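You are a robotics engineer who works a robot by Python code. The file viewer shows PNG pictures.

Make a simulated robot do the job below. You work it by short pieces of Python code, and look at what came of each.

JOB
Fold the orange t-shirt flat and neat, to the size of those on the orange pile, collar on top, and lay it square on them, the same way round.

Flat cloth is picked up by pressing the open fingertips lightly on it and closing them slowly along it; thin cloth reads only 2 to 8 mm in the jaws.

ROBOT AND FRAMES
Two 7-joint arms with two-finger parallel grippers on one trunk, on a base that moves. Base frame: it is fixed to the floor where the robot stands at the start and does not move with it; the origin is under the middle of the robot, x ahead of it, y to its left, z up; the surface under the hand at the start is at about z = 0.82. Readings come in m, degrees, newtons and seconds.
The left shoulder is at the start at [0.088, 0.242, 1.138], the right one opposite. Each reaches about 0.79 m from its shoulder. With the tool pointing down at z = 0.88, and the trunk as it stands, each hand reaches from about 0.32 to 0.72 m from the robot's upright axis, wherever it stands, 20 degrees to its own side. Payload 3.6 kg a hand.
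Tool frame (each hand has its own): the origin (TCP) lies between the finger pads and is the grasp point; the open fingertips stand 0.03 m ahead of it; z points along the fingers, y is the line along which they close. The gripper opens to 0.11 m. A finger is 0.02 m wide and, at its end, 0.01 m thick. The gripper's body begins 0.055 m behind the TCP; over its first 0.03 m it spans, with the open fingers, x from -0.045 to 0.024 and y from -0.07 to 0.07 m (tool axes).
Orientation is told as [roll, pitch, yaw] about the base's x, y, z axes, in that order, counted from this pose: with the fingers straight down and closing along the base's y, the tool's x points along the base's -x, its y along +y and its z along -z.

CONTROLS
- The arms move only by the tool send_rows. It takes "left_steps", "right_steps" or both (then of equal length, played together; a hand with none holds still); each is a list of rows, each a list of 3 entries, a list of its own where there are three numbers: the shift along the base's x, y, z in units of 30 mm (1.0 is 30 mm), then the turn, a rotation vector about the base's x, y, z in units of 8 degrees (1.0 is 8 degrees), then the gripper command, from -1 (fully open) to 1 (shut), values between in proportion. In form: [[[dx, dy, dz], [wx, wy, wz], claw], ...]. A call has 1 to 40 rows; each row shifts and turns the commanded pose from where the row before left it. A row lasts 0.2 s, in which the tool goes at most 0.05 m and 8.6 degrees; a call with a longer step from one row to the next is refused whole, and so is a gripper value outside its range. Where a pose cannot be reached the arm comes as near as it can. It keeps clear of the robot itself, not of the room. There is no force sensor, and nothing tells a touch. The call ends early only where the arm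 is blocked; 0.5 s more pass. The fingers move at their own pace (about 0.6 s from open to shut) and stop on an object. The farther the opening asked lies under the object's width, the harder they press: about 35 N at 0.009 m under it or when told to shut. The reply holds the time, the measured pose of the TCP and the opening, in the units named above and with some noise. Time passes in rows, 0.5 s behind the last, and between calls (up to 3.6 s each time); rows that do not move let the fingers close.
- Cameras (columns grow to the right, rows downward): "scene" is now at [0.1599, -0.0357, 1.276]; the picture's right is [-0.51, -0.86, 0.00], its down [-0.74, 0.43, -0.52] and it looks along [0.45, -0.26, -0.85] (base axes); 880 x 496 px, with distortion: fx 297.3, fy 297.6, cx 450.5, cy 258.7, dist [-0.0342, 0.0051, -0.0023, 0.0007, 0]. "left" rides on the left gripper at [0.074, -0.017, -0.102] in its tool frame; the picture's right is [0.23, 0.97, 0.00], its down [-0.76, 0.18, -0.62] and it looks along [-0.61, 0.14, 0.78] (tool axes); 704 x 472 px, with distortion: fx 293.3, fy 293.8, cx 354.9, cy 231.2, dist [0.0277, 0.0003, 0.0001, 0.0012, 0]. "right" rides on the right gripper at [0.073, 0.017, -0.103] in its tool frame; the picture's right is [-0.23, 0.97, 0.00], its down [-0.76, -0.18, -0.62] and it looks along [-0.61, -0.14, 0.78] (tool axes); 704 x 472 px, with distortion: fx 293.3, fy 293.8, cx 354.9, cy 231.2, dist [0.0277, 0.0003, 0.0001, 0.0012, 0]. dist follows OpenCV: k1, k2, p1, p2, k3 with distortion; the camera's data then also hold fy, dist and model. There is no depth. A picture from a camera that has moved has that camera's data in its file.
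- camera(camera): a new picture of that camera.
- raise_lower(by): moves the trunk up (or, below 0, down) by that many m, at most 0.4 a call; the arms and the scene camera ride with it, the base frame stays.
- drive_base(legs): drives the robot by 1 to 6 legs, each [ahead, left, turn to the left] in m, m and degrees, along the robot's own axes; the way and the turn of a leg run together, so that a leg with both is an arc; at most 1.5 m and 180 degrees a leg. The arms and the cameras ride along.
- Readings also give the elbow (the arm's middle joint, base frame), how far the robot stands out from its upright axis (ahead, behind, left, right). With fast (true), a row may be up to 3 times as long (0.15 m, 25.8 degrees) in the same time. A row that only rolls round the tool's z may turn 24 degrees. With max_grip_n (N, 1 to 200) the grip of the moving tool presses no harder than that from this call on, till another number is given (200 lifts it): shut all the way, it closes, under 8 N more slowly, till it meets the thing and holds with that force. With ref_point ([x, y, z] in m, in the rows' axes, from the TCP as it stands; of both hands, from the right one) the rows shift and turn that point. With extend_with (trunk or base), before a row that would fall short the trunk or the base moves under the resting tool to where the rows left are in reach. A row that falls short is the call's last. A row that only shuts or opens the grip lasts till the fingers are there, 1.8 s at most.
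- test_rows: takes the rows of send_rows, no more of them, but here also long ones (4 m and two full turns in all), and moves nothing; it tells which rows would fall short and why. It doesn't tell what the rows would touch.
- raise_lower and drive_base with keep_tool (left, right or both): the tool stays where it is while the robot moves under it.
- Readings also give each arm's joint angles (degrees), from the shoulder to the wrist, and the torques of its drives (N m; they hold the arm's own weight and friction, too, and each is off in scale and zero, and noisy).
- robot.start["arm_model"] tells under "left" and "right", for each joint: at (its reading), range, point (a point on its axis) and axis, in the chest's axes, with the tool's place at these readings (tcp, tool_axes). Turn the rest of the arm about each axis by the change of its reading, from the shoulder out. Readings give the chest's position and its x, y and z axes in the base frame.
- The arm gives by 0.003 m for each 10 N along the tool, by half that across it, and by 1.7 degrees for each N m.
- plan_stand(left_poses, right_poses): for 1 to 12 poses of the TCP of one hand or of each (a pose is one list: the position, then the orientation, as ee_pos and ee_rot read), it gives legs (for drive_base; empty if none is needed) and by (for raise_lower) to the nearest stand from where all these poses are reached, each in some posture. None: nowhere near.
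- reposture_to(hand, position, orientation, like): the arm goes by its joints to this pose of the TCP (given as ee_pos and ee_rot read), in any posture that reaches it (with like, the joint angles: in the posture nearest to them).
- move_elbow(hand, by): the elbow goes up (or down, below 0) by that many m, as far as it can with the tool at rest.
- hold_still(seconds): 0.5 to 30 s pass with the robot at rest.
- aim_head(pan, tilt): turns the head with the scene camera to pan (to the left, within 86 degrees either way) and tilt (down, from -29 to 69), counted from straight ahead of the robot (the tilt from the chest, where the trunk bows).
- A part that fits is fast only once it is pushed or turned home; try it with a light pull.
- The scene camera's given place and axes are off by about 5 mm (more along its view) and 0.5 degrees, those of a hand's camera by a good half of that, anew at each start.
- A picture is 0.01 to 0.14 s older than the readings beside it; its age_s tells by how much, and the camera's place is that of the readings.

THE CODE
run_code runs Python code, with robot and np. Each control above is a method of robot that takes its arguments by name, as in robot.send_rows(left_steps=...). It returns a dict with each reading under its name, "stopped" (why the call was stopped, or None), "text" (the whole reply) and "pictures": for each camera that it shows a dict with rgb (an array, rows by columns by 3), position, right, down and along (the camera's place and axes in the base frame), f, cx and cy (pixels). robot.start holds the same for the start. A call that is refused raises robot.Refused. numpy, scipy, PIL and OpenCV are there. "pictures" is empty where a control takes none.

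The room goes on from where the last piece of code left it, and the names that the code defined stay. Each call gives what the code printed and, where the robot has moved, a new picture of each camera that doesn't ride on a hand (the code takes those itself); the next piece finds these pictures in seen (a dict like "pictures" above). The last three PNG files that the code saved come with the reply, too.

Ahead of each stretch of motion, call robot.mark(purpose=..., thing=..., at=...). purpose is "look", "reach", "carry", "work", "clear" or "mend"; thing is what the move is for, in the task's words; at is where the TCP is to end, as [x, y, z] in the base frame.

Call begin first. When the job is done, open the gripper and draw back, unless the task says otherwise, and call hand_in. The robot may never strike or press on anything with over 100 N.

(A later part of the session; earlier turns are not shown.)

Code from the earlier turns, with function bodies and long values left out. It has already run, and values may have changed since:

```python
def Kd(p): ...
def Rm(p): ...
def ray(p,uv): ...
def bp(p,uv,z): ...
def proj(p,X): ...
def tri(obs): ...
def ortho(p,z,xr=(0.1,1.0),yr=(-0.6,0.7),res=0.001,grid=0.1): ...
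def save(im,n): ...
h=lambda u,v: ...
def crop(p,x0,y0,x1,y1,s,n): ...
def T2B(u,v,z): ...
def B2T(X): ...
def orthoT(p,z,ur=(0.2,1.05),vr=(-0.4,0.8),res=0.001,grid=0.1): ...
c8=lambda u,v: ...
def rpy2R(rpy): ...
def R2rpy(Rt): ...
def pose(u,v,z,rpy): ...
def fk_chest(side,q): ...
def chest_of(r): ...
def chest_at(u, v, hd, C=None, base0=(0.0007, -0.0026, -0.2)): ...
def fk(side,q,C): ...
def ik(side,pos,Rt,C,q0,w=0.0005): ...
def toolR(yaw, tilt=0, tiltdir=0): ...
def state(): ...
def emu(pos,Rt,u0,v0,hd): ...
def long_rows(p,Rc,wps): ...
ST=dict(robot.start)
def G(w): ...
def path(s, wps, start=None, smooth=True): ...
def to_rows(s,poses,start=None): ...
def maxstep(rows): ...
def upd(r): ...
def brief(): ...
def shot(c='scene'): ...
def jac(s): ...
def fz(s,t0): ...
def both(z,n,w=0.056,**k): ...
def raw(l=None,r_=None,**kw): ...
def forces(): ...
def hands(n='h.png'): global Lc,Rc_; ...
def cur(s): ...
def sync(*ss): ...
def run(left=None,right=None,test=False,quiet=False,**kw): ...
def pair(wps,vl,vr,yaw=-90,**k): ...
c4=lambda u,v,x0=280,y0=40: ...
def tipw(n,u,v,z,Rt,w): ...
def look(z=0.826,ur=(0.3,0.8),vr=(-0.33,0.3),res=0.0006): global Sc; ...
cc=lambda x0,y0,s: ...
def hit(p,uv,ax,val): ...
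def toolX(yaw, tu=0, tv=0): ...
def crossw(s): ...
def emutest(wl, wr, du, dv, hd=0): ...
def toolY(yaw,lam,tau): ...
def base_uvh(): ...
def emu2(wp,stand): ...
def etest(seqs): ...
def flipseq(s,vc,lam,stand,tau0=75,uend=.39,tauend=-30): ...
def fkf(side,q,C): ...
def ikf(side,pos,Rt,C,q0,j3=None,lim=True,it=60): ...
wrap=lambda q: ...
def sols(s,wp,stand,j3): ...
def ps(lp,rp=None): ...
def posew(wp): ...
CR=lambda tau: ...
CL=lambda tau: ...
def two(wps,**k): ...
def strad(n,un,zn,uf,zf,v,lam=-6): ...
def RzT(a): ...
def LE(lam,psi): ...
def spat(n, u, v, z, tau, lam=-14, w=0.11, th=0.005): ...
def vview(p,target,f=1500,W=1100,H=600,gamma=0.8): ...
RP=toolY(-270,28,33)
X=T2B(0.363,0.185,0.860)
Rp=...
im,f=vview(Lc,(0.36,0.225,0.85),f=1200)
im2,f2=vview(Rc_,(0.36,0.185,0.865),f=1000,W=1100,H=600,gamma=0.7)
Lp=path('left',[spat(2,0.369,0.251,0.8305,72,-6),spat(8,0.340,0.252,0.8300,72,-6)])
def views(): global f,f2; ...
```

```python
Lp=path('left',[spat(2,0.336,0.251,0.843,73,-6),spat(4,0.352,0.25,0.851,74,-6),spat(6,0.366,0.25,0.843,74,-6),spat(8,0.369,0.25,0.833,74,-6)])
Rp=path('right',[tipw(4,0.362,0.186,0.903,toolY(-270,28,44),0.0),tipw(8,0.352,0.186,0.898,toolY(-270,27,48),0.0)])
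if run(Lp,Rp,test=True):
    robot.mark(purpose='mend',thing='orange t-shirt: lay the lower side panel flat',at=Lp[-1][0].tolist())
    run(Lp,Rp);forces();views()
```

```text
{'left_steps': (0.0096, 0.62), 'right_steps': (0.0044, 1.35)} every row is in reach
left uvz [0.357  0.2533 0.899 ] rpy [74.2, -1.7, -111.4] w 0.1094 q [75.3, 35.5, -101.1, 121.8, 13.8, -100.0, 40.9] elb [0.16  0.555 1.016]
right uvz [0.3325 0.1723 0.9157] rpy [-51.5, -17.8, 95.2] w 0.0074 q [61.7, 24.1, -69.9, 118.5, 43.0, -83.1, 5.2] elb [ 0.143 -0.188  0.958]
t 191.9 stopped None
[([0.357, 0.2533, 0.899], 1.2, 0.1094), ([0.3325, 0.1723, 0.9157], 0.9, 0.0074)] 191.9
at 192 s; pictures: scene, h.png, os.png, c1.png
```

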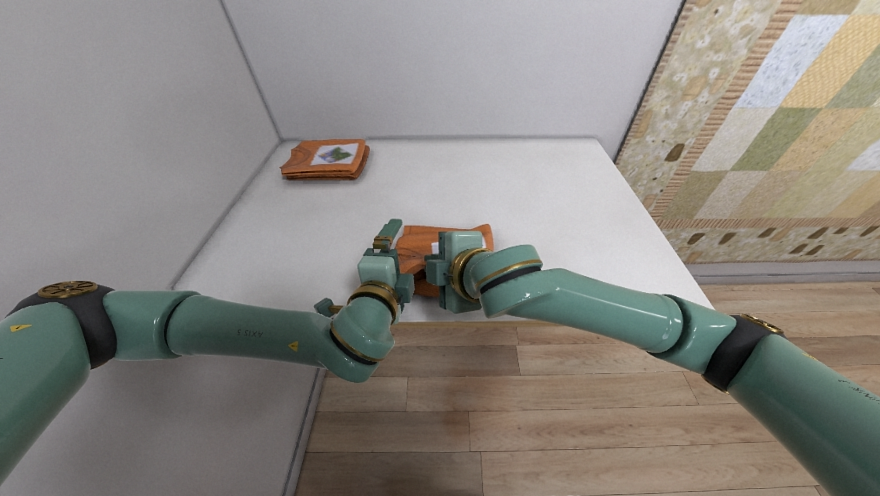

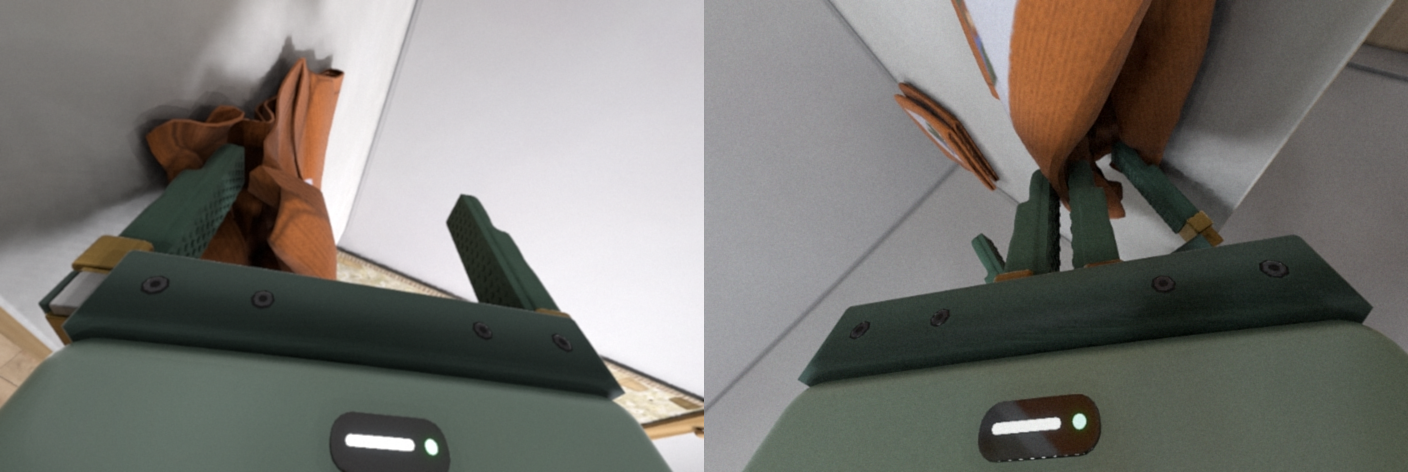

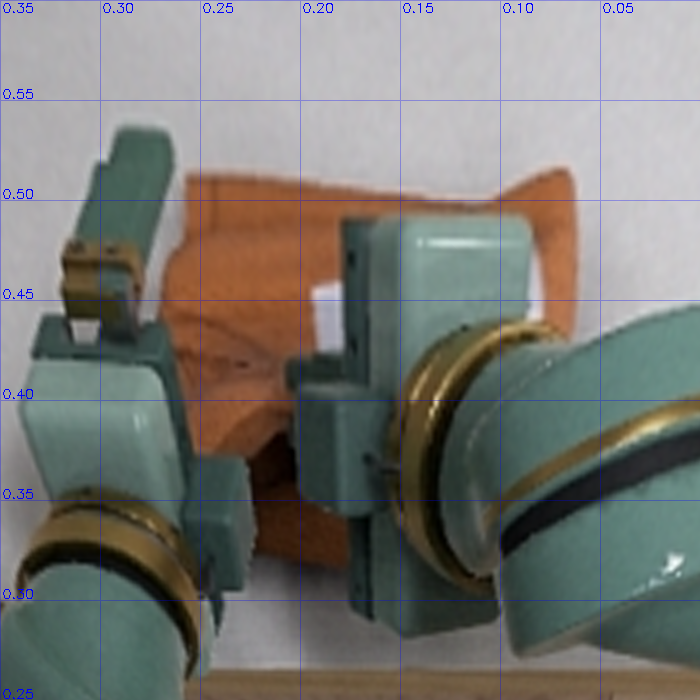

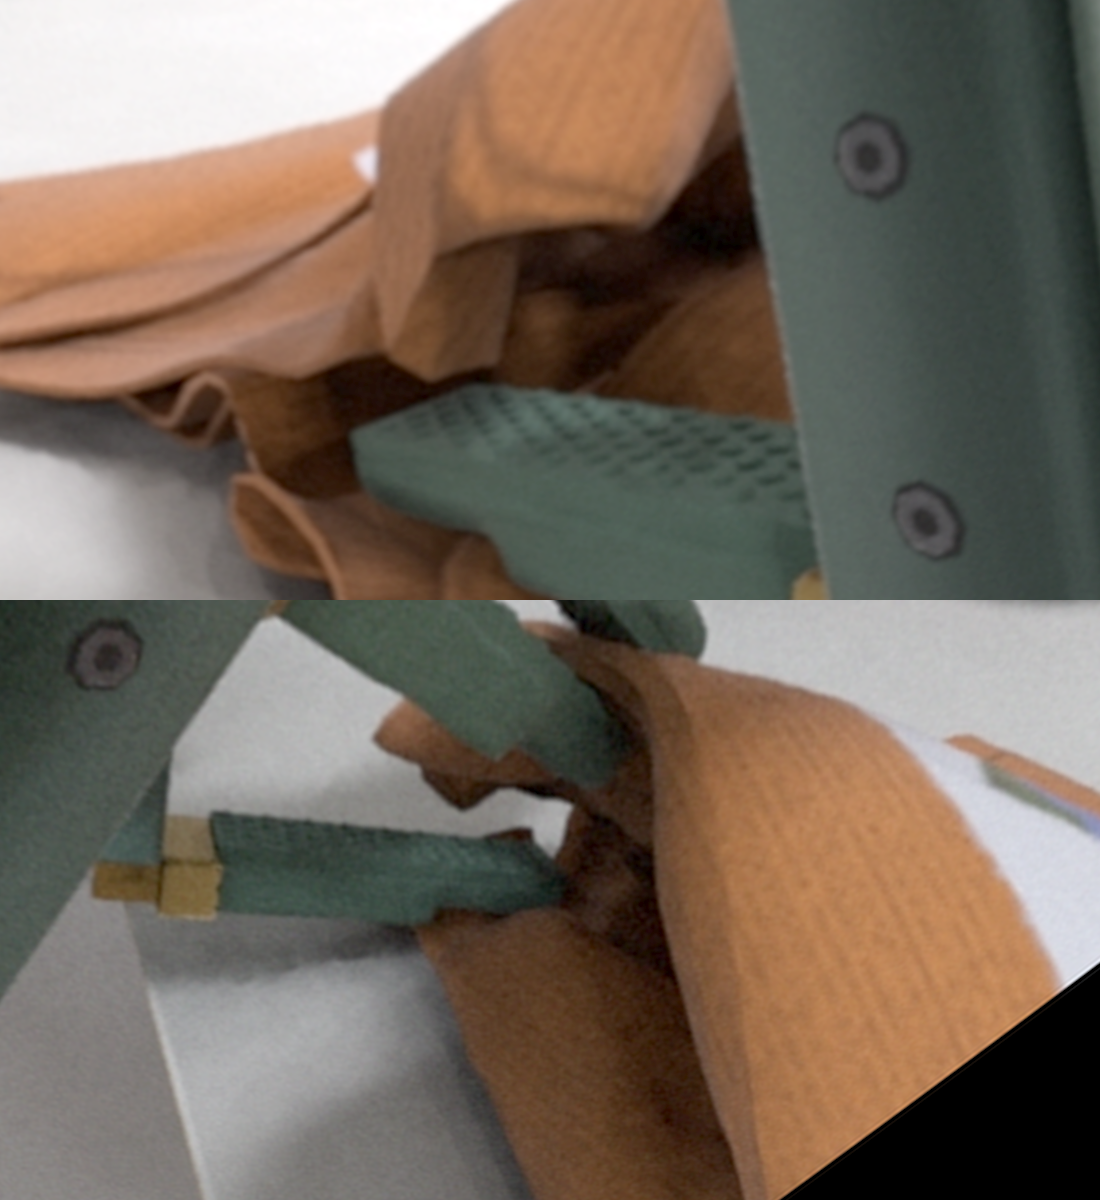

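```python
Lp=path('left',[spat(2,0.368,0.25,0.831,75,-6),spat(6,0.357,0.25,0.831,76,-6),spat(8,0.357,0.25,0.831,76,-6)])
Rp=path('right',[tipw(4,0.341,0.185,0.872,toolY(-270,26,55),0.0),tipw(8,0.337,0.185,0.851,toolY(-270,25,62),0.0)])
if run(Lp,Rp,test=True):
    robot.mark(purpose='mend',thing='orange t-shirt: lay the upper half back',at=Rp[-1][0].tolist())
    run(Lp,Rp);forces();views()
```

```text
{'left_steps': (0.0041, 0.59), 'right_steps': (0.0104, 2.32)} every row is in reach
left uvz [0.3436 0.2538 0.897 ] rpy [76.2, -1.4, -111.4] w 0.1091 q [72.9, 35.6, -101.5, 123.2, 10.5, -103.0, 42.1] elb [0.154 0.557 1.006]
right uvz [0.3134 0.1719 0.8637] rpy [-64.1, -11.4, 97.2] w 0.0073 q [51.4, 25.0, -77.3, 117.5, 11.1, -74.9, 7.2] elb [ 0.103 -0.19   0.917]
t 194.1 stopped None
[([0.3436, 0.2538, 0.897], 4.1, 0.1091), ([0.3134, 0.1719, 0.8637], 2.9, 0.0073)] 194.1
at 194 s; pictures: scene, h.png, os.png, c1.png
```

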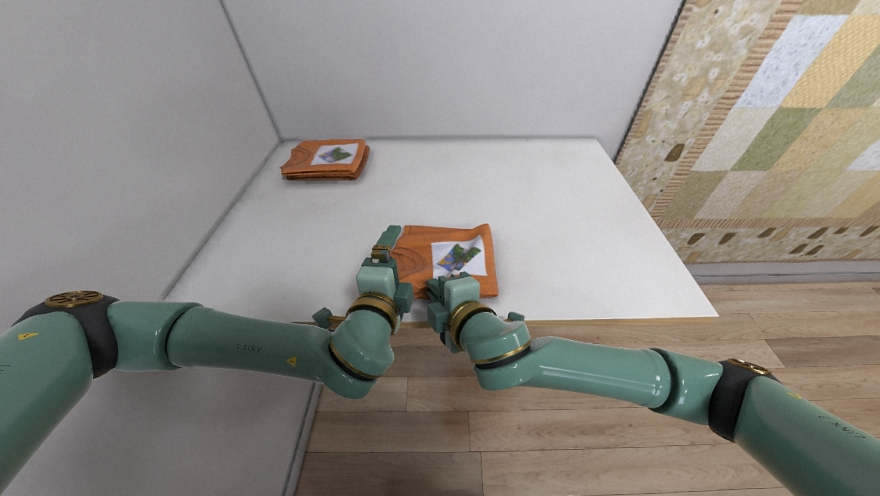

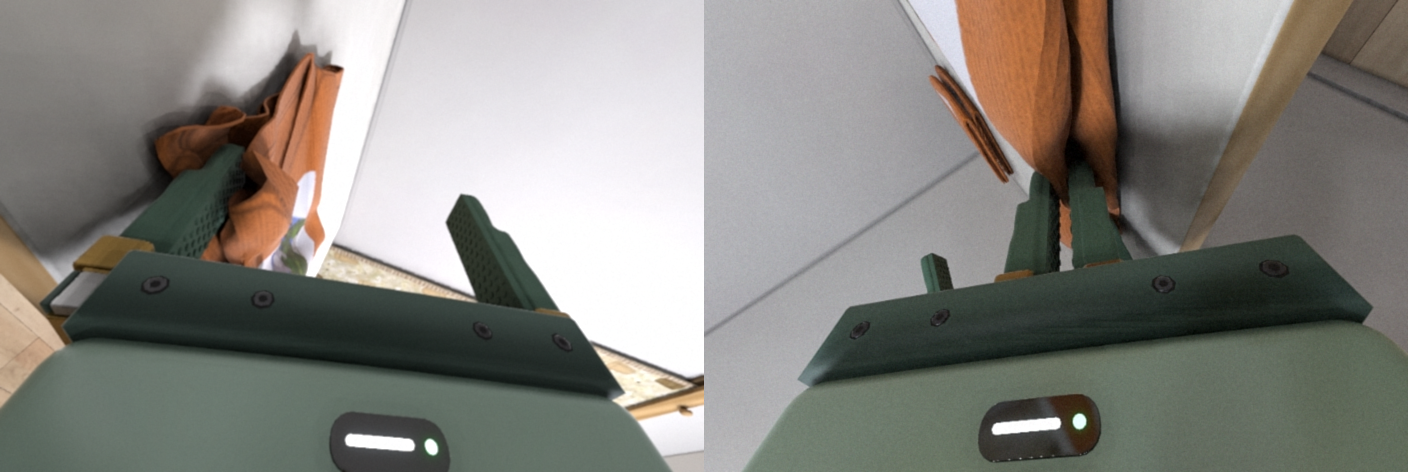

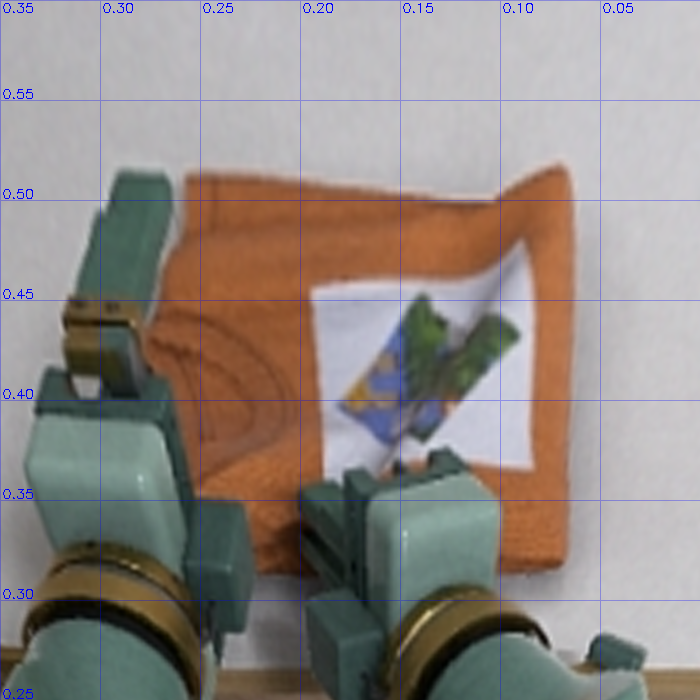

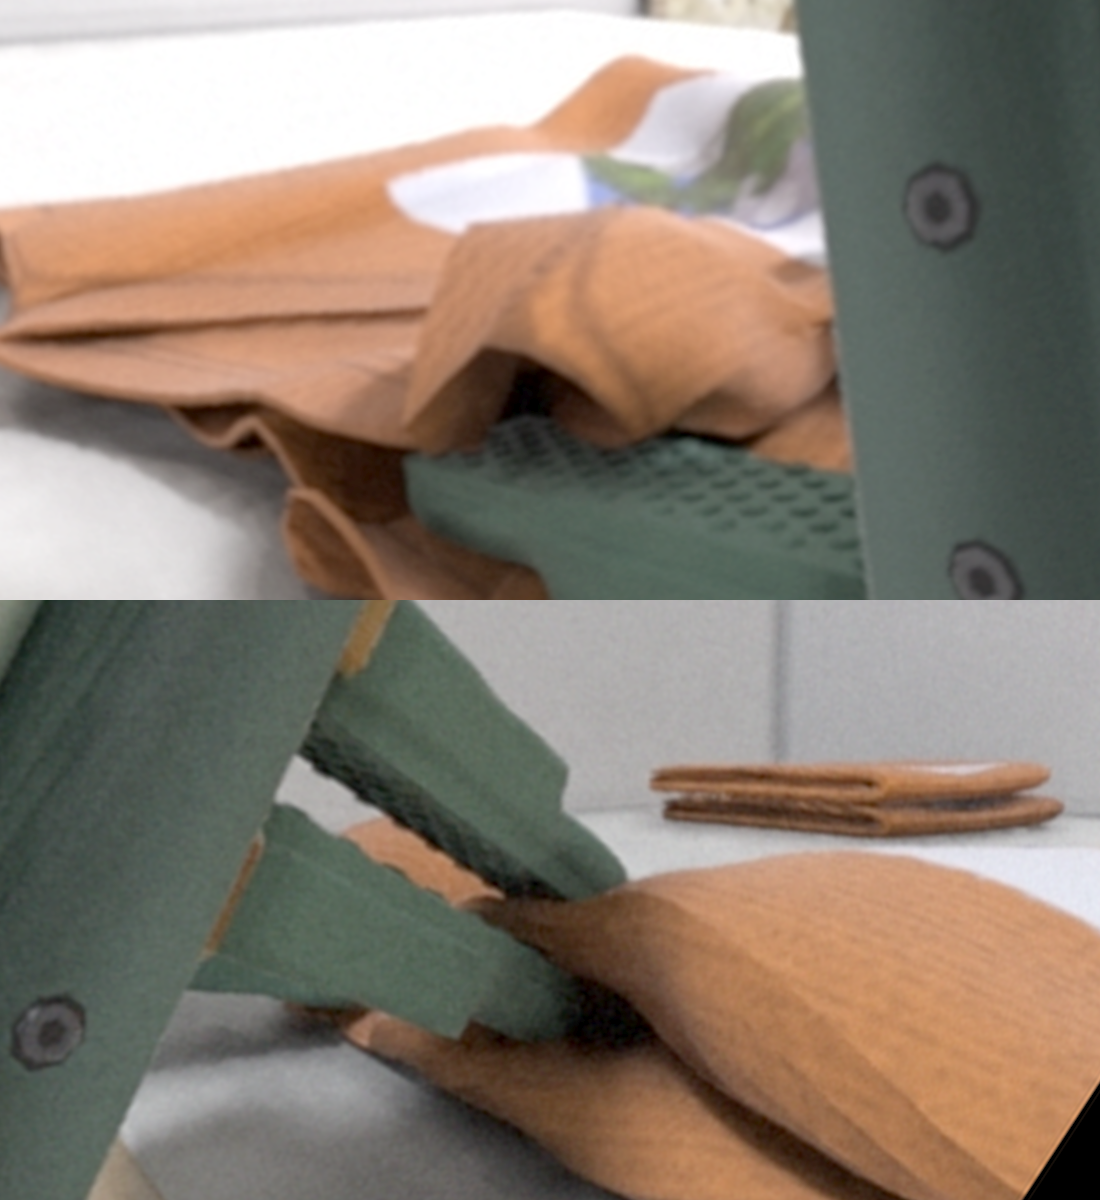

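```python
Rp=path('right',[tipw(2,0.336,0.185,0.857,toolY(-270,25,62),0.022),tipw(5,0.312,0.176,0.872,toolY(-270,25,58),0.030),tipw(9,0.365,0.172,0.908,toolY(-270,27,38),0.042),tipw(14,0.465,0.195,0.885,toolY(-270,28,16),0.046)])
if run(None,Rp,test=True):
    robot.mark(purpose='mend',thing='orange t-shirt: draw the upper half back square',at=Rp[-1][0].tolist())
    run(None,Rp)
    look(0.845,(0.25,0.60),(0.0,0.35),0.0005)
    im,f=vview(Lc,(0.41,0.23,0.85),f=1500,gamma=0.8);im2,f2=vview(Rc_,(0.46,0.2,0.85),f=1000,W=1100,H=600,gamma=0.7);save(np.vstack([im,im2]),'c1.png')
```

```text
{'right_steps': (0.0294, 5.85)} every row is in reach
left uvz [0.3433 0.2537 0.8971] rpy [76.1, -1.4, -111.4] w 0.1092 q [72.9, 35.7, -101.4, 123.4, 10.7, -103.1, 42.0] elb [0.154 0.557 1.006]
right uvz [0.4587 0.1808 0.9105] rpy [-17.9, -27.0, 82.8] w 0.0463 q [76.8, 7.2, -58.7, 65.8, 89.4, -85.6, -22.4] elb [ 0.2   -0.101  1.023]
t 197.5 stopped None
at 198 s; pictures: scene, h.png, os.png, c1.png
```

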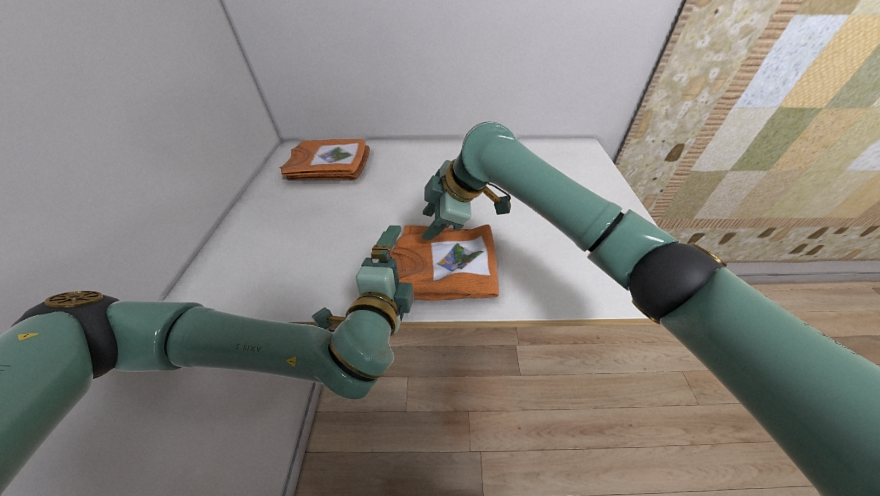

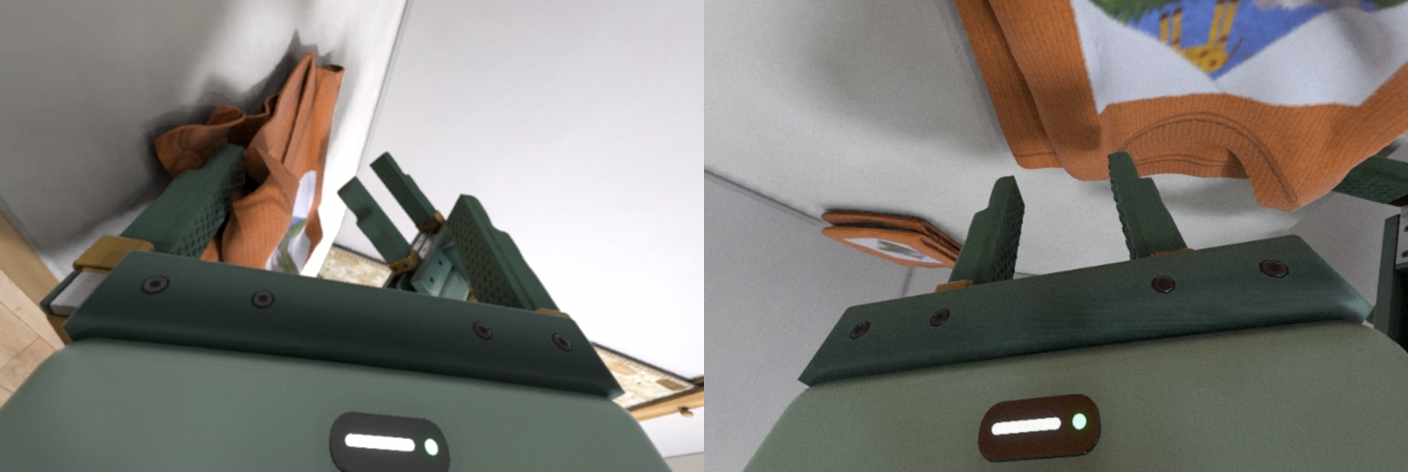

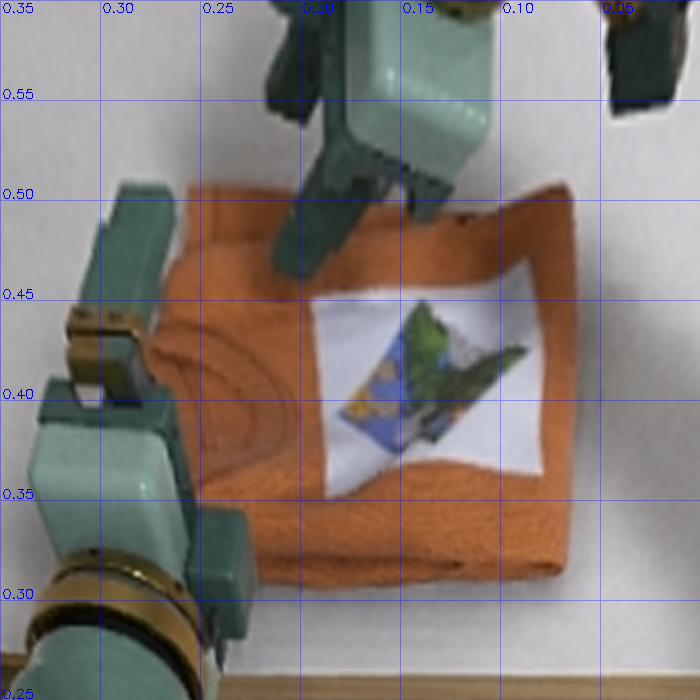

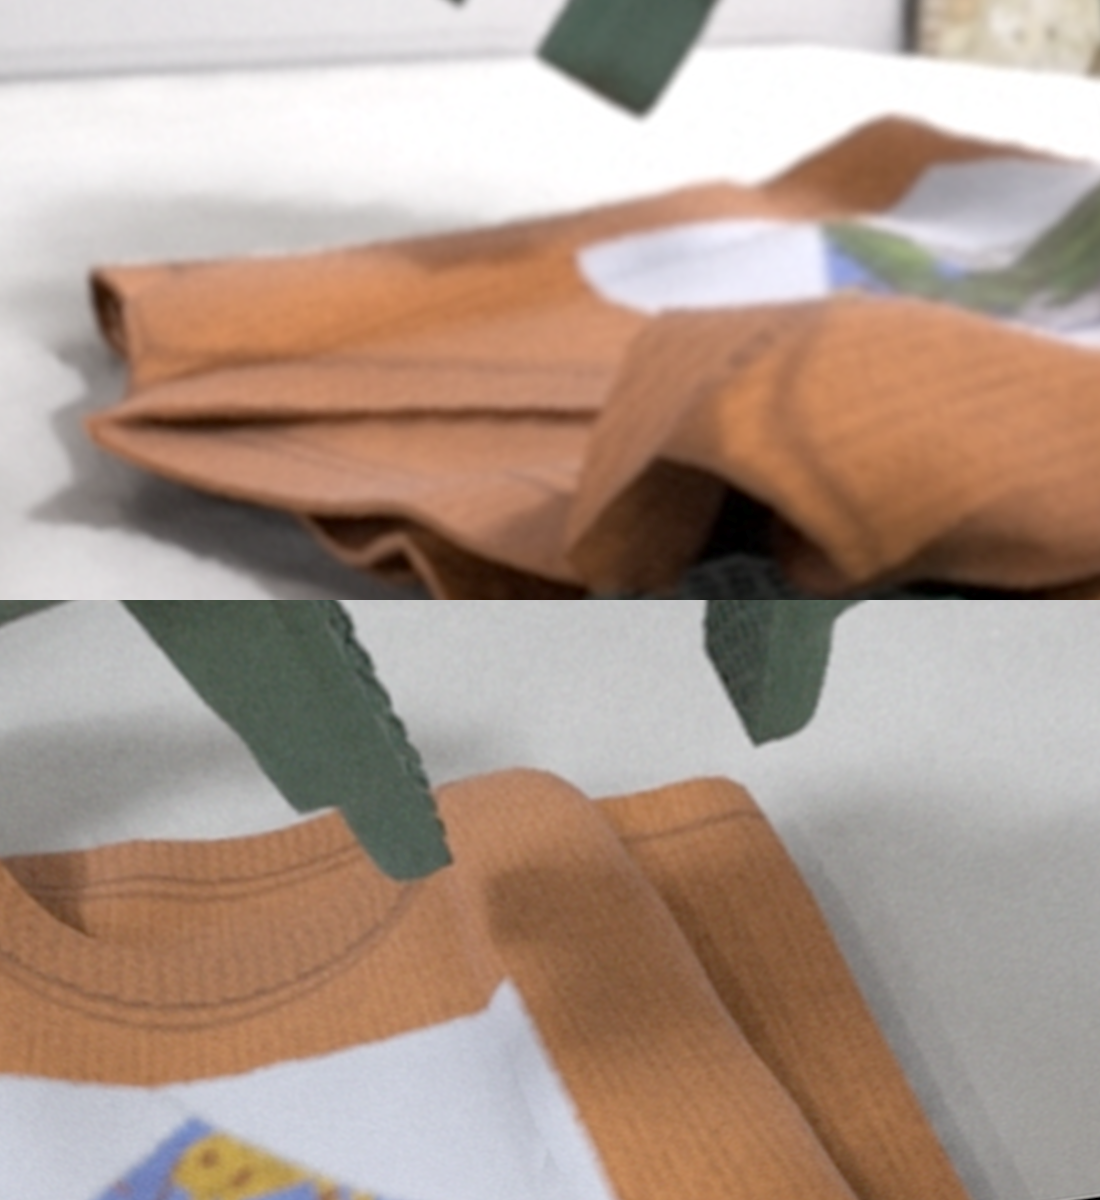

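```python
X,e=tri([(Lc,f(578,252)),(Rc_,f2(510,378))]);print('print corner',B2T(X).round(4),e)
for xy in[(650,280),(700,365),(740,430)]: print('upper nose',hit(Rc_,f2(*xy),2,0.844).round(3))
for xy in[(800,270),(870,420)]: print('lower nose',hit(Rc_,f2(*xy),2,0.831).round(3))
RF=toolY(-270,21,7)
Rp=path('right',[tipw(3,0.468,0.206,0.860,toolY(-270,23,9),0.046),tipw(6,0.469,0.208,0.8455,RF,0.046),tipw(12,0.469,0.208,0.8455,RF,0.0),tipw(13,0.469,0.208,0.8455,RF,0.0)])
if run(None,Rp,test=True):
    run(None,Rp);forces()
    hands()
    im,f=vview(Lc,(0.41,0.23,0.85),f=1500,gamma=0.8);im2,f2=vview(Rc_,(0.46,0.2,0.85),f=1000,W=1100,H=600,gamma=0.7);save(np.vstack([im,im2]),'c1.png')
```

```text
print corner [0.4522 0.1936 0.842 ] [np.float64(0.0025), np.float64(0.0025)]
upper nose [0.482 0.209 0.844]
upper nose [0.482 0.184 0.844]
upper nose [0.483 0.168 0.844]
lower nose [0.52  0.22  0.831]
lower nose [0.513 0.176 0.831]
{'right_steps': (0.0119, 3.5)} every row is in reach
left uvz [0.3433 0.2537 0.8971] rpy [76.1, -1.4, -111.4] w 0.1092 q [72.9, 35.7, -101.4, 123.4, 10.7, -103.1, 42.0] elb [0.154 0.557 1.006]
right uvz [0.4661 0.1965 0.8729] rpy [-7.2, -20.7, 77.2] w 0.0031 q [81.1, -5.1, -60.2, 41.2, 92.7, -90.5, -26.8] elb [ 0.205 -0.034  1.047]
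t 201.8 stopped None
[([0.3433, 0.2537, 0.8971], 3.4, 0.1092), ([0.4661, 0.1965, 0.8729], -6.1, 0.0031)] 201.8
at 202 s; pictures: scene, h.png, c1.png
```

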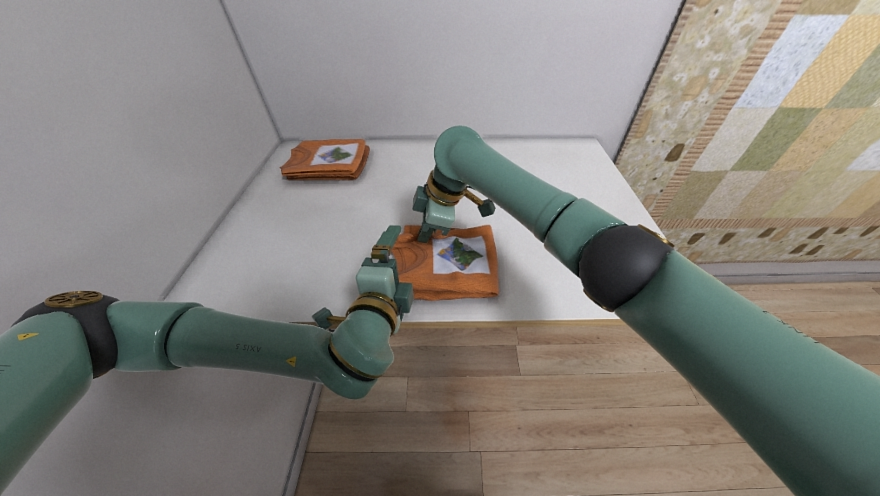

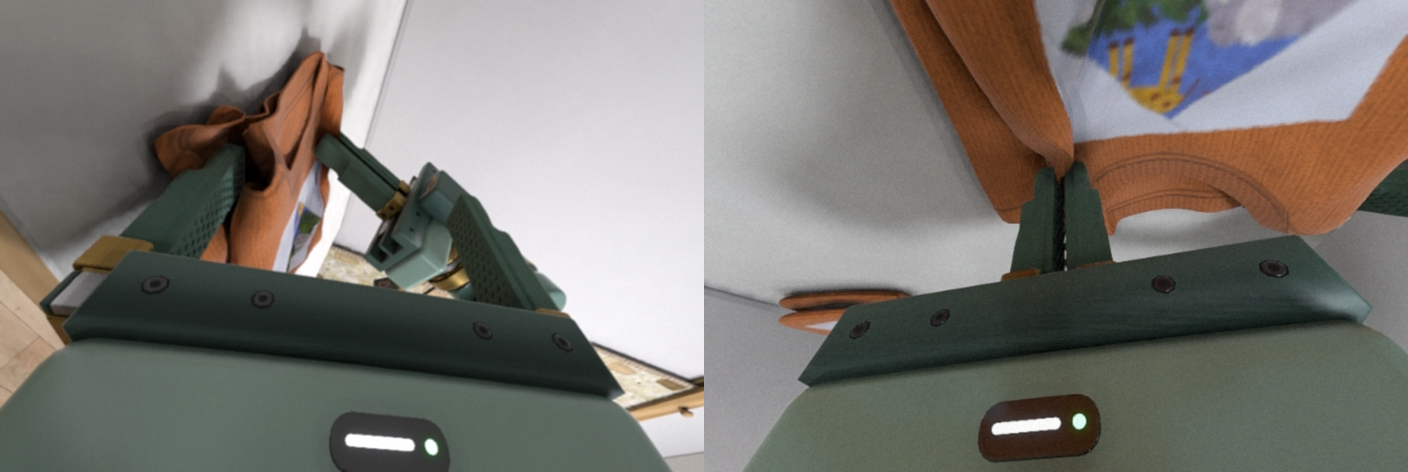

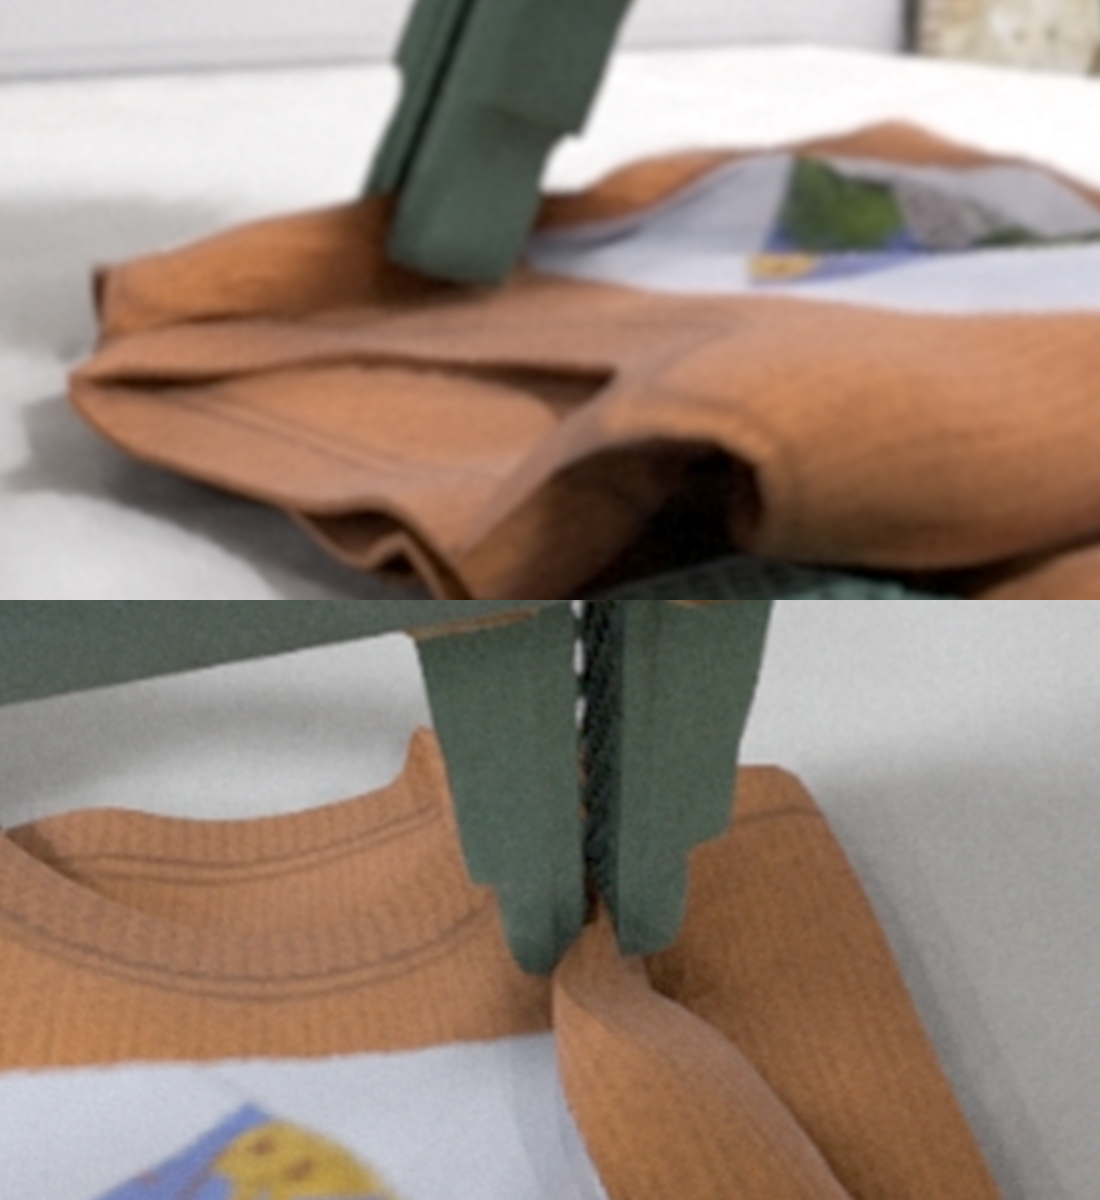

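```python
Rp=path('right',[tipw(3,0.478,0.207,0.857,toolY(-270,21,10),0.0),tipw(6,0.489,0.207,0.852,toolY(-270,21,12),0.0),tipw(8,0.490,0.207,0.847,toolY(-270,21,13),0.0),tipw(11,0.499,0.207,0.851,toolY(-270,21,15),0.028),tipw(14,0.492,0.196,0.882,toolY(-270,22,16),0.036)])
if run(None,Rp,test=True):
    run(None,Rp)
    look(0.845,(0.25,0.60),(0.0,0.35),0.0005)
    im,f=vview(Lc,(0.41,0.23,0.85),f=1200,gamma=0.8);im2,f2=vview(Rc_,(0.46,0.2,0.85),f=900,W=1100,H=600,gamma=0.7);save(np.vstack([im,im2]),'c1.png')
```

```text
{'right_steps': (0.0157, 1.22)} every row is in reach
left uvz [0.3434 0.2537 0.8971] rpy [76.1, -1.4, -111.4] w 0.1092 q [72.9, 35.7, -101.4, 123.4, 10.7, -103.1, 42.0] elb [0.154 0.557 1.006]
right uvz [0.4846 0.1848 0.9086] rpy [-16.8, -20.9, 80.6] w 0.0361 q [81.6, 0.2, -60.1, 51.8, 87.6, -87.3, -25.1] elb [ 0.209 -0.062  1.048]
t 205.2 stopped None
at 205 s; pictures: scene, h.png, os.png, c1.png
```

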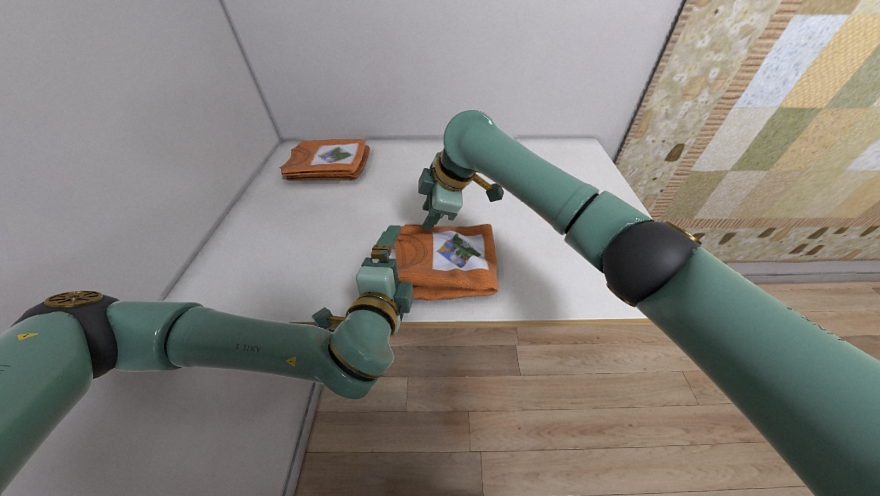

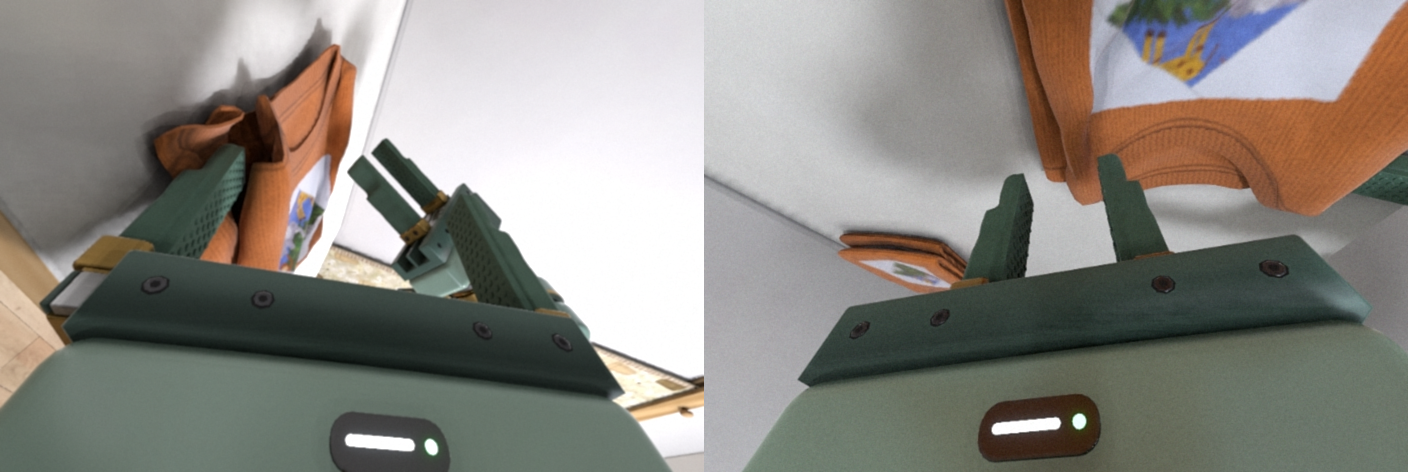

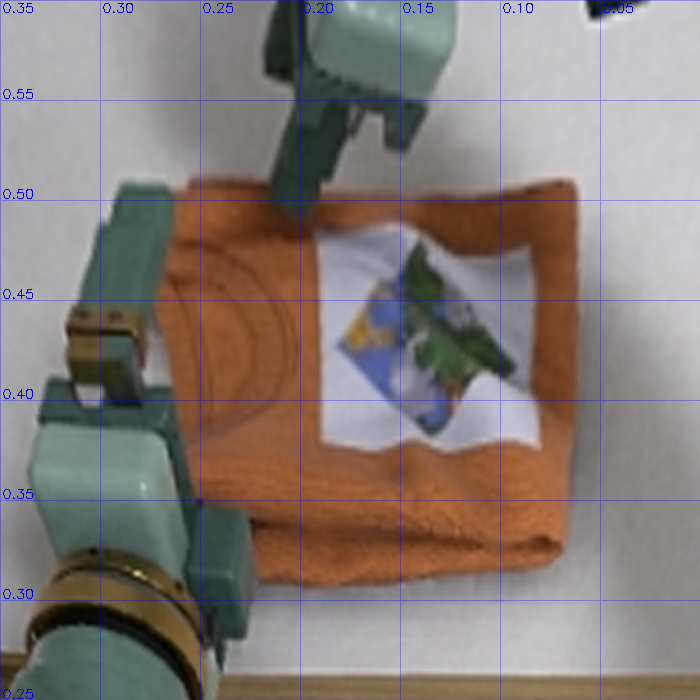

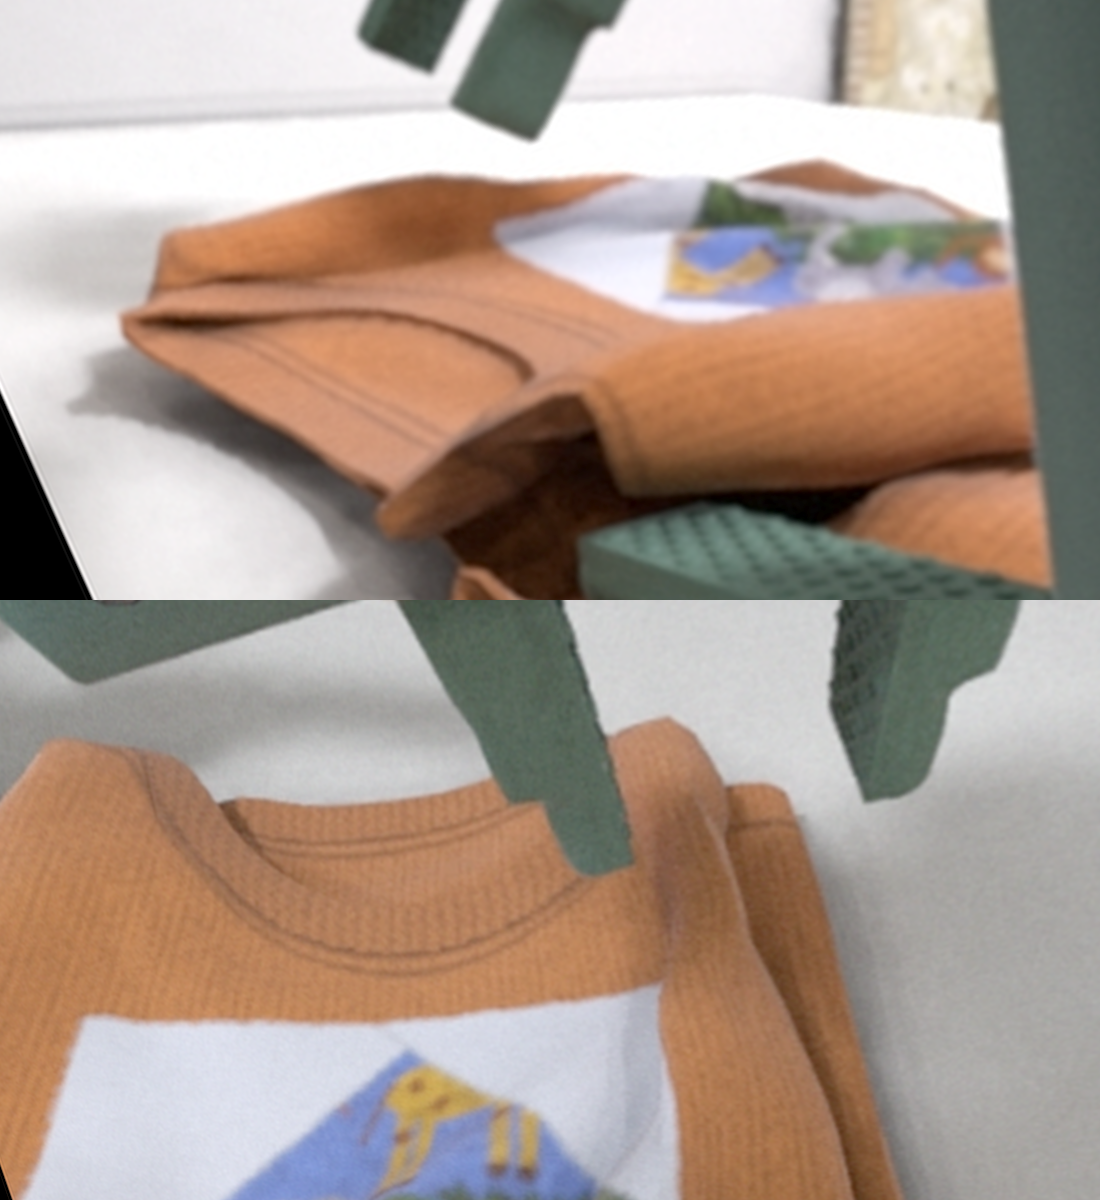

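```python
def pose(u,v,z,R): 
    w=tipw(0,u,v,z,R,0);return list(w[1])+list(R2rpy(R))
def stand_of(legs):
    u,v,h=base_uvh()
    for a,l,t in legs:
        c,s=np.cos(np.radians(h)),np.sin(np.radians(h));u+=c*a-s*l;v+=s*a+c*l;h+=t
    return round(u,3),round(v,3),round(h,1)
for nm,Lq,Rq in[('far/near vertical',[pose(0.87,0.53,0.87,toolY(-90,0,10))],[pose(0.715,0.53,0.87,toolY(-270,25,40))]),
              ('ends',[pose(0.79,0.59,0.87,toolY(-90,0,30))],[pose(0.79,0.42,0.87,toolY(-270,30,30))]),
              ('level',[pose(0.78,0.575,0.875,toolY(-90,0,70))],[pose(0.78,0.44,0.875,toolY(-270,25,70))])]:
    r=robot.plan_stand(left_poses=Lq,right_poses=Rq);print(nm,r['text'][:400]);
    if r.get('legs') is not None: print(stand_of(r['legs']),r.get('by'))
print(ST['chest position'],ST['chest axes']);print({k:v for k,v in ST.items() if k not in('text',) and 'joint' not in k})
print(robot.start['text'][:3000])
```

```text
far/near vertical legs: [[0.3, 0.225, 0.0], [0.0, 0.0, -15.0]]
by: 0.0
(np.float64(0.13), np.float64(0.382), np.float64(-15.9)) 0.0
ends legs: [[0.3, 0.225, 0.0]]
by: 0.0
(np.float64(0.13), np.float64(0.382), np.float64(-0.9)) 0.0
level legs: [[0.3, 0.225, 0.0]]
by: 0.0
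(np.float64(0.13), np.float64(0.382), np.float64(-0.9)) 0.0
[-0.0598, 0.1829, 1.1414] [[0.9422, -0.2749, -0.1915], [0.2801, 0.96, 0.0], [0.1839, -0.0536, 0.9815]]
{'stopped': None, 'time': 205.2, 'left_ee_pos': [0.3984, 0.1534, 0.8971], 'left_ee_rot': [76.1, -1.4, -111.4], 'left_width': 0.1092, 'left_elbow': [0.2969, 0.4961, 1.0063], 'right_ee_pos': [0.5163, 0.0495, 0.9086], 'right_ee_rot': [-16.8, -20.9, 80.6], 'right_width': 0.0361, 'right_elbow': [0.1851, -0.1149, 1.0478], 'trunk travel left (down, up)': [-0.255, 0.508], 'robot x, y, heading': [-0.1248, 0.2019, -16.3], 'stands out': [0.7, 0.3, 0.47, 0.3], 'chest position': [-0.0598, 0.1829, 1.1414], 'chest axes': [[0.9422, -0.2749, -0.1915], [0.2801, 0.96, 0.0], [0.1839, -0.0536, 0.9815]], 'head pan, tilt': [0.1, 48.0], 'pictures': {'scene': {'position': array([ 0.1599, -0.0357,  1.276 ]), 'right': array([-5.056e-01, -8.628e-01,  2.000e-04]), 'down': array([-0.7355,  0.4309, -0.5229]), 'along': array([ 0.451 , -0.2645, -0.8524]), 'f': 297.3, 'cx': 450.5, 'cy': 258.7, 'fy': 297.6, 'dist': array([-0.0342,  0.0051, -0.0023,  0.0007,  0.    ]), 'model': 'radial', 'age_s': 0.042, 'rgb': array([[[140, 138, 143],
        [139, 137, 142],
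        [141, 139, 145],
        ...,
        [ 70,  86,  79],
        [ 72,  89,  82],
        [ 73,  89,  84]],

       [[142, 140, 144],
        [141, 139, 143],
        [142, 141, 146],
        ...,
        [ 73,  86,  82],
        [ 73,  87,  83],
        [ 75,  88,  85]],

       [[141, 139, 143],
        [141, 139, 144],
        [142, 140, 146],
        ...,
        [ 75,  87,  84],
        [ 73,  85,  82],
        [ 73,  87,  83]],

       ...,

       [[136, 131, 133],
        [133, 128, 131],
        [136, 131, 134],
        ...,
        [ 91, 124, 113],
        [ 93, 125, 118],
        [ 94, 126, 120]],

       [[137, 132, 135],
        [134, 129, 133],
        [135, 131, 135],
        ...,
        [ 91, 123, 113],
        [ 92, 124, 115],
        [ 95, 127, 119]],

       [[134, 130, 132],
        [133, 128, 131],
        [135, 131, 134],
        ...,
        [ 91, 124, 113],
        [ 93, 124, 116],
        [ 96, 127, 120]]], shape=(496, 880, 3), dtype=uint8)}, 'right': {'position': array([ 0.2603, -0.2247,  1.2406]), 'right': array([0.2302, 0.9731, 0.0053]), 'down': array([ 0.7574, -0.1827,  0.6268]), 'along': array([ 0.6109, -0.1403, -0.7792]), 'f': 293.3, 'cx': 354.9, 'cy': 231.2, 'fy': 293.8, 'dist': array([0.0277, 0.0003, 0.0001, 0.0012, 0.    ]), 'model': 'radial', 'age_s': 0.052, 'rgb': array([[[139, 117,  98],
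        [139, 116,  96],
        [142, 122,  98],
        ...,
        [120, 123, 117],
        [124, 124, 119],
        [127, 127, 121]],

       [[142, 119,  99],
        [139, 116,  93],
        [143, 121,  97],
        ...,
        [116, 120, 115],
        [119, 119, 115],
        [121, 118, 116]],

       [[144, 121, 101],
        [141, 119,  99],
        [141, 119,  97],
        ...,
        [121, 123, 120],
        [120, 120, 116],
        [121, 120, 117]],

       ...,

       [[196, 180, 159],
        [195, 177, 156],
        [191, 177, 156],
        ...,
        [143, 178, 167],
        [144, 178, 167],
        [145, 178, 167]],

       [[201, 187, 170],
        [199, 184, 166],
        [199, 187, 165],
        ...,
        [141, 176, 166],
        [143, 176, 165],
        [144, 177, 168]],

       [[203, 192, 177],
        [203, 189, 174],
        [199, 187, 167],
        ...,
        [143, 176, 166],
        [139, 172, 161],
        [146, 178, 169]]], shape=(472, 704, 3), dtype=uint8)}, 'left': {'position': array([0.3988, 0.0487, 1.2657]), 'right': array([-0.2249,  0.9744, -0.0023]), 'down': array([0.759 , 0.1766, 0.6267]), 'along': array([ 0.611 ,  0.1391, -0.7793]), 'f': 293.3, 'cx': 354.9, 'cy': 231.2, 'fy': 293.8, 'dist': array([0.0277, 0.0003, 0.0001, 0.0012, 0.    ]), 'model': 'radial', 'age_s': 0.033, 'rgb': array([[[253, 155,  94],
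        [255, 157,  95],
        [254, 157,  95],
        ...,
        [172, 166, 166],
        [170, 164, 165],
        [170, 165, 166]],

       [[247, 151,  91],
        [249, 153,  93],
        [251, 155,  94],
        ...,
        [170, 164, 165],
        [170, 164, 165],
        [170, 164, 166]],

       [[245, 149,  90],
        [246, 151,  90],
        [247, 152,  92],
        ...,
        [170, 165, 165],
        [172, 165, 167],
        [172, 166, 168]],

       ...,

       [[174, 209, 197],
        [175, 211, 199],
        [173, 209, 196],
        ...,
        [194, 190, 191],
        [195, 192, 192],
        [196, 192, 193]],

       [[173, 207, 195],
        [174, 208, 197],
        [174, 209, 198],
        ...,
        [195, 191, 191],
        [195, 192, 191],
        [195, 191, 191]],

       [[172, 207, 195],
        [173, 208, 197],
        [174, 209, 197],
        ...,
        [195, 191, 190],
        [194, 191, 191],
        [194, 191, 191]]], shape=(472, 704, 3), dtype=uint8)}}, 'arm_model': {'left': {'at': [135.8, 19.44, -97.29, 87.42, 162.05, -118.2, 107.37], 'range': [[-66.0, 170.0], [-23.0, 147.0], [-147.0, 147.0], [2.0, 144.0], [-164.0, 164.0], [-164.0, 164.0], [-172.0, 172.0]], 'point': [[0.0193, 0.1738, 0.0002], [0.0193, 0.2418, 0.0001], [0.0808, 0.273, 0.0635], [0.2337, 0.3184, 0.2155], [0.2847, 0.2446, 0.2515], [0.3533, 0.0645, 0.2865], [0.3642, 0.0644, 0.2326]], 'axis': [[0.0, -1.0, 0.0001], [-0.7173, 0.0001, 0.6967], [-0.657, -0.3328, -0.6764], [0.6821, 0.1195, -0.7214], [-0.3502, 0.9194, -0.1788], [-0.9084, 0.2614, 0.3263], [-0.198, 0.0019, 0.9802]], 'slides': [False, False, False, False, False, False, False], 'tcp': [0.3909, 0.0641, 0.1003], 'tool_axes': [[-0.9802, 0.0024, -0.198], [0.0027, 1.0, -0.0014], [0.198, -0.0019, -0.9802]]}, 'right':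 {'at': [124.27, 59.49, -73.0, 129.26, -110.39, 140.47, -156.59], 'range': [[-66.0, 170.0], [-23.0, 147.0], [-147.0, 147.0], [2.0, 144.0], [-164.0, 164.0], [-164.0, 164.0], [-172.0, 172.0]], 'point': [[0.0193, -0.1736, 0.0002], [0.0193, -0.2416, 0.0002], [0.0586, -0.3222, 0.027], [0.1652, -0.4962, 0.1101], [0.1965, -0.4218, 0.1633], [0.2228, -0.2414, 0.2348], [0.2337, -0.2412, 0.1809]], 'axis': [[0.0, -1.0, 0.0001], [0.5636, -0.0001, -0.826], [0.4194, -0.8615, 0.2863], [-0.7471, -0.1484, 0.648], [0.1339, 0.9212, 0.3654], [-0.236, 0.7975, -0.5552], [0.1986, 0.0036, -0.9801]], 'slides': [False, False, False, False, False, False, False], 'tcp': [0.2605, -0.2407, 0.0486], 'tool_axes': [[-0.9801, 0.0031, -0.1986], [0.0024, 1.0, 0.0042], [0.1986, 0.0036, -0.9801]]}}}
time: 0.0
left_ee_pos: [0.4726, 0.064, 1.1645]
left_ee_rot: [-0.1, -0.3, -0.1]
left_width: 0.11
left_joint angles: [135.8, 19.4, -97.3, 87.4, 162.0, -118.2, 107.4]
left_joint torques: [13.43, 2.51, 5.03, -1.84, -0.04, 0.34, 0.06]
left_elbow: [0.34, 0.318, 1.3079]
right_ee_pos: [0.3351, -0.241, 1.1388]
right_ee_rot: [0.2, -0.4, -0.2]
right_width: 0.11
right_joint angles: [124.3, 59.5, -73.0, 129.3, -110.4, 140.5, -156.6]
right_joint torques: [10.17, -2.57, 5.36, -3.47, -0.03, 0.0, 0.06]
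right_elbow: [0.2531, -0.4959, 1.218]
trunk travel left (down, up): [-0.255, 0.508]
robot x, y, heading: [0.0007, -0.0026, -0.2]
stands out: [0.53, 0.27, 0.38, 0.56]
chest position: [0.0695, -0.0002, 1.1415]
chest axes: [[0.9815, 0.0, -0.1916], [0.0, 1.0, 0.0001], [0.1916, -0.0001, 0.9815]]
head pan, tilt: [-30.4, 58.4]
at 205 s; pictures: scene
```

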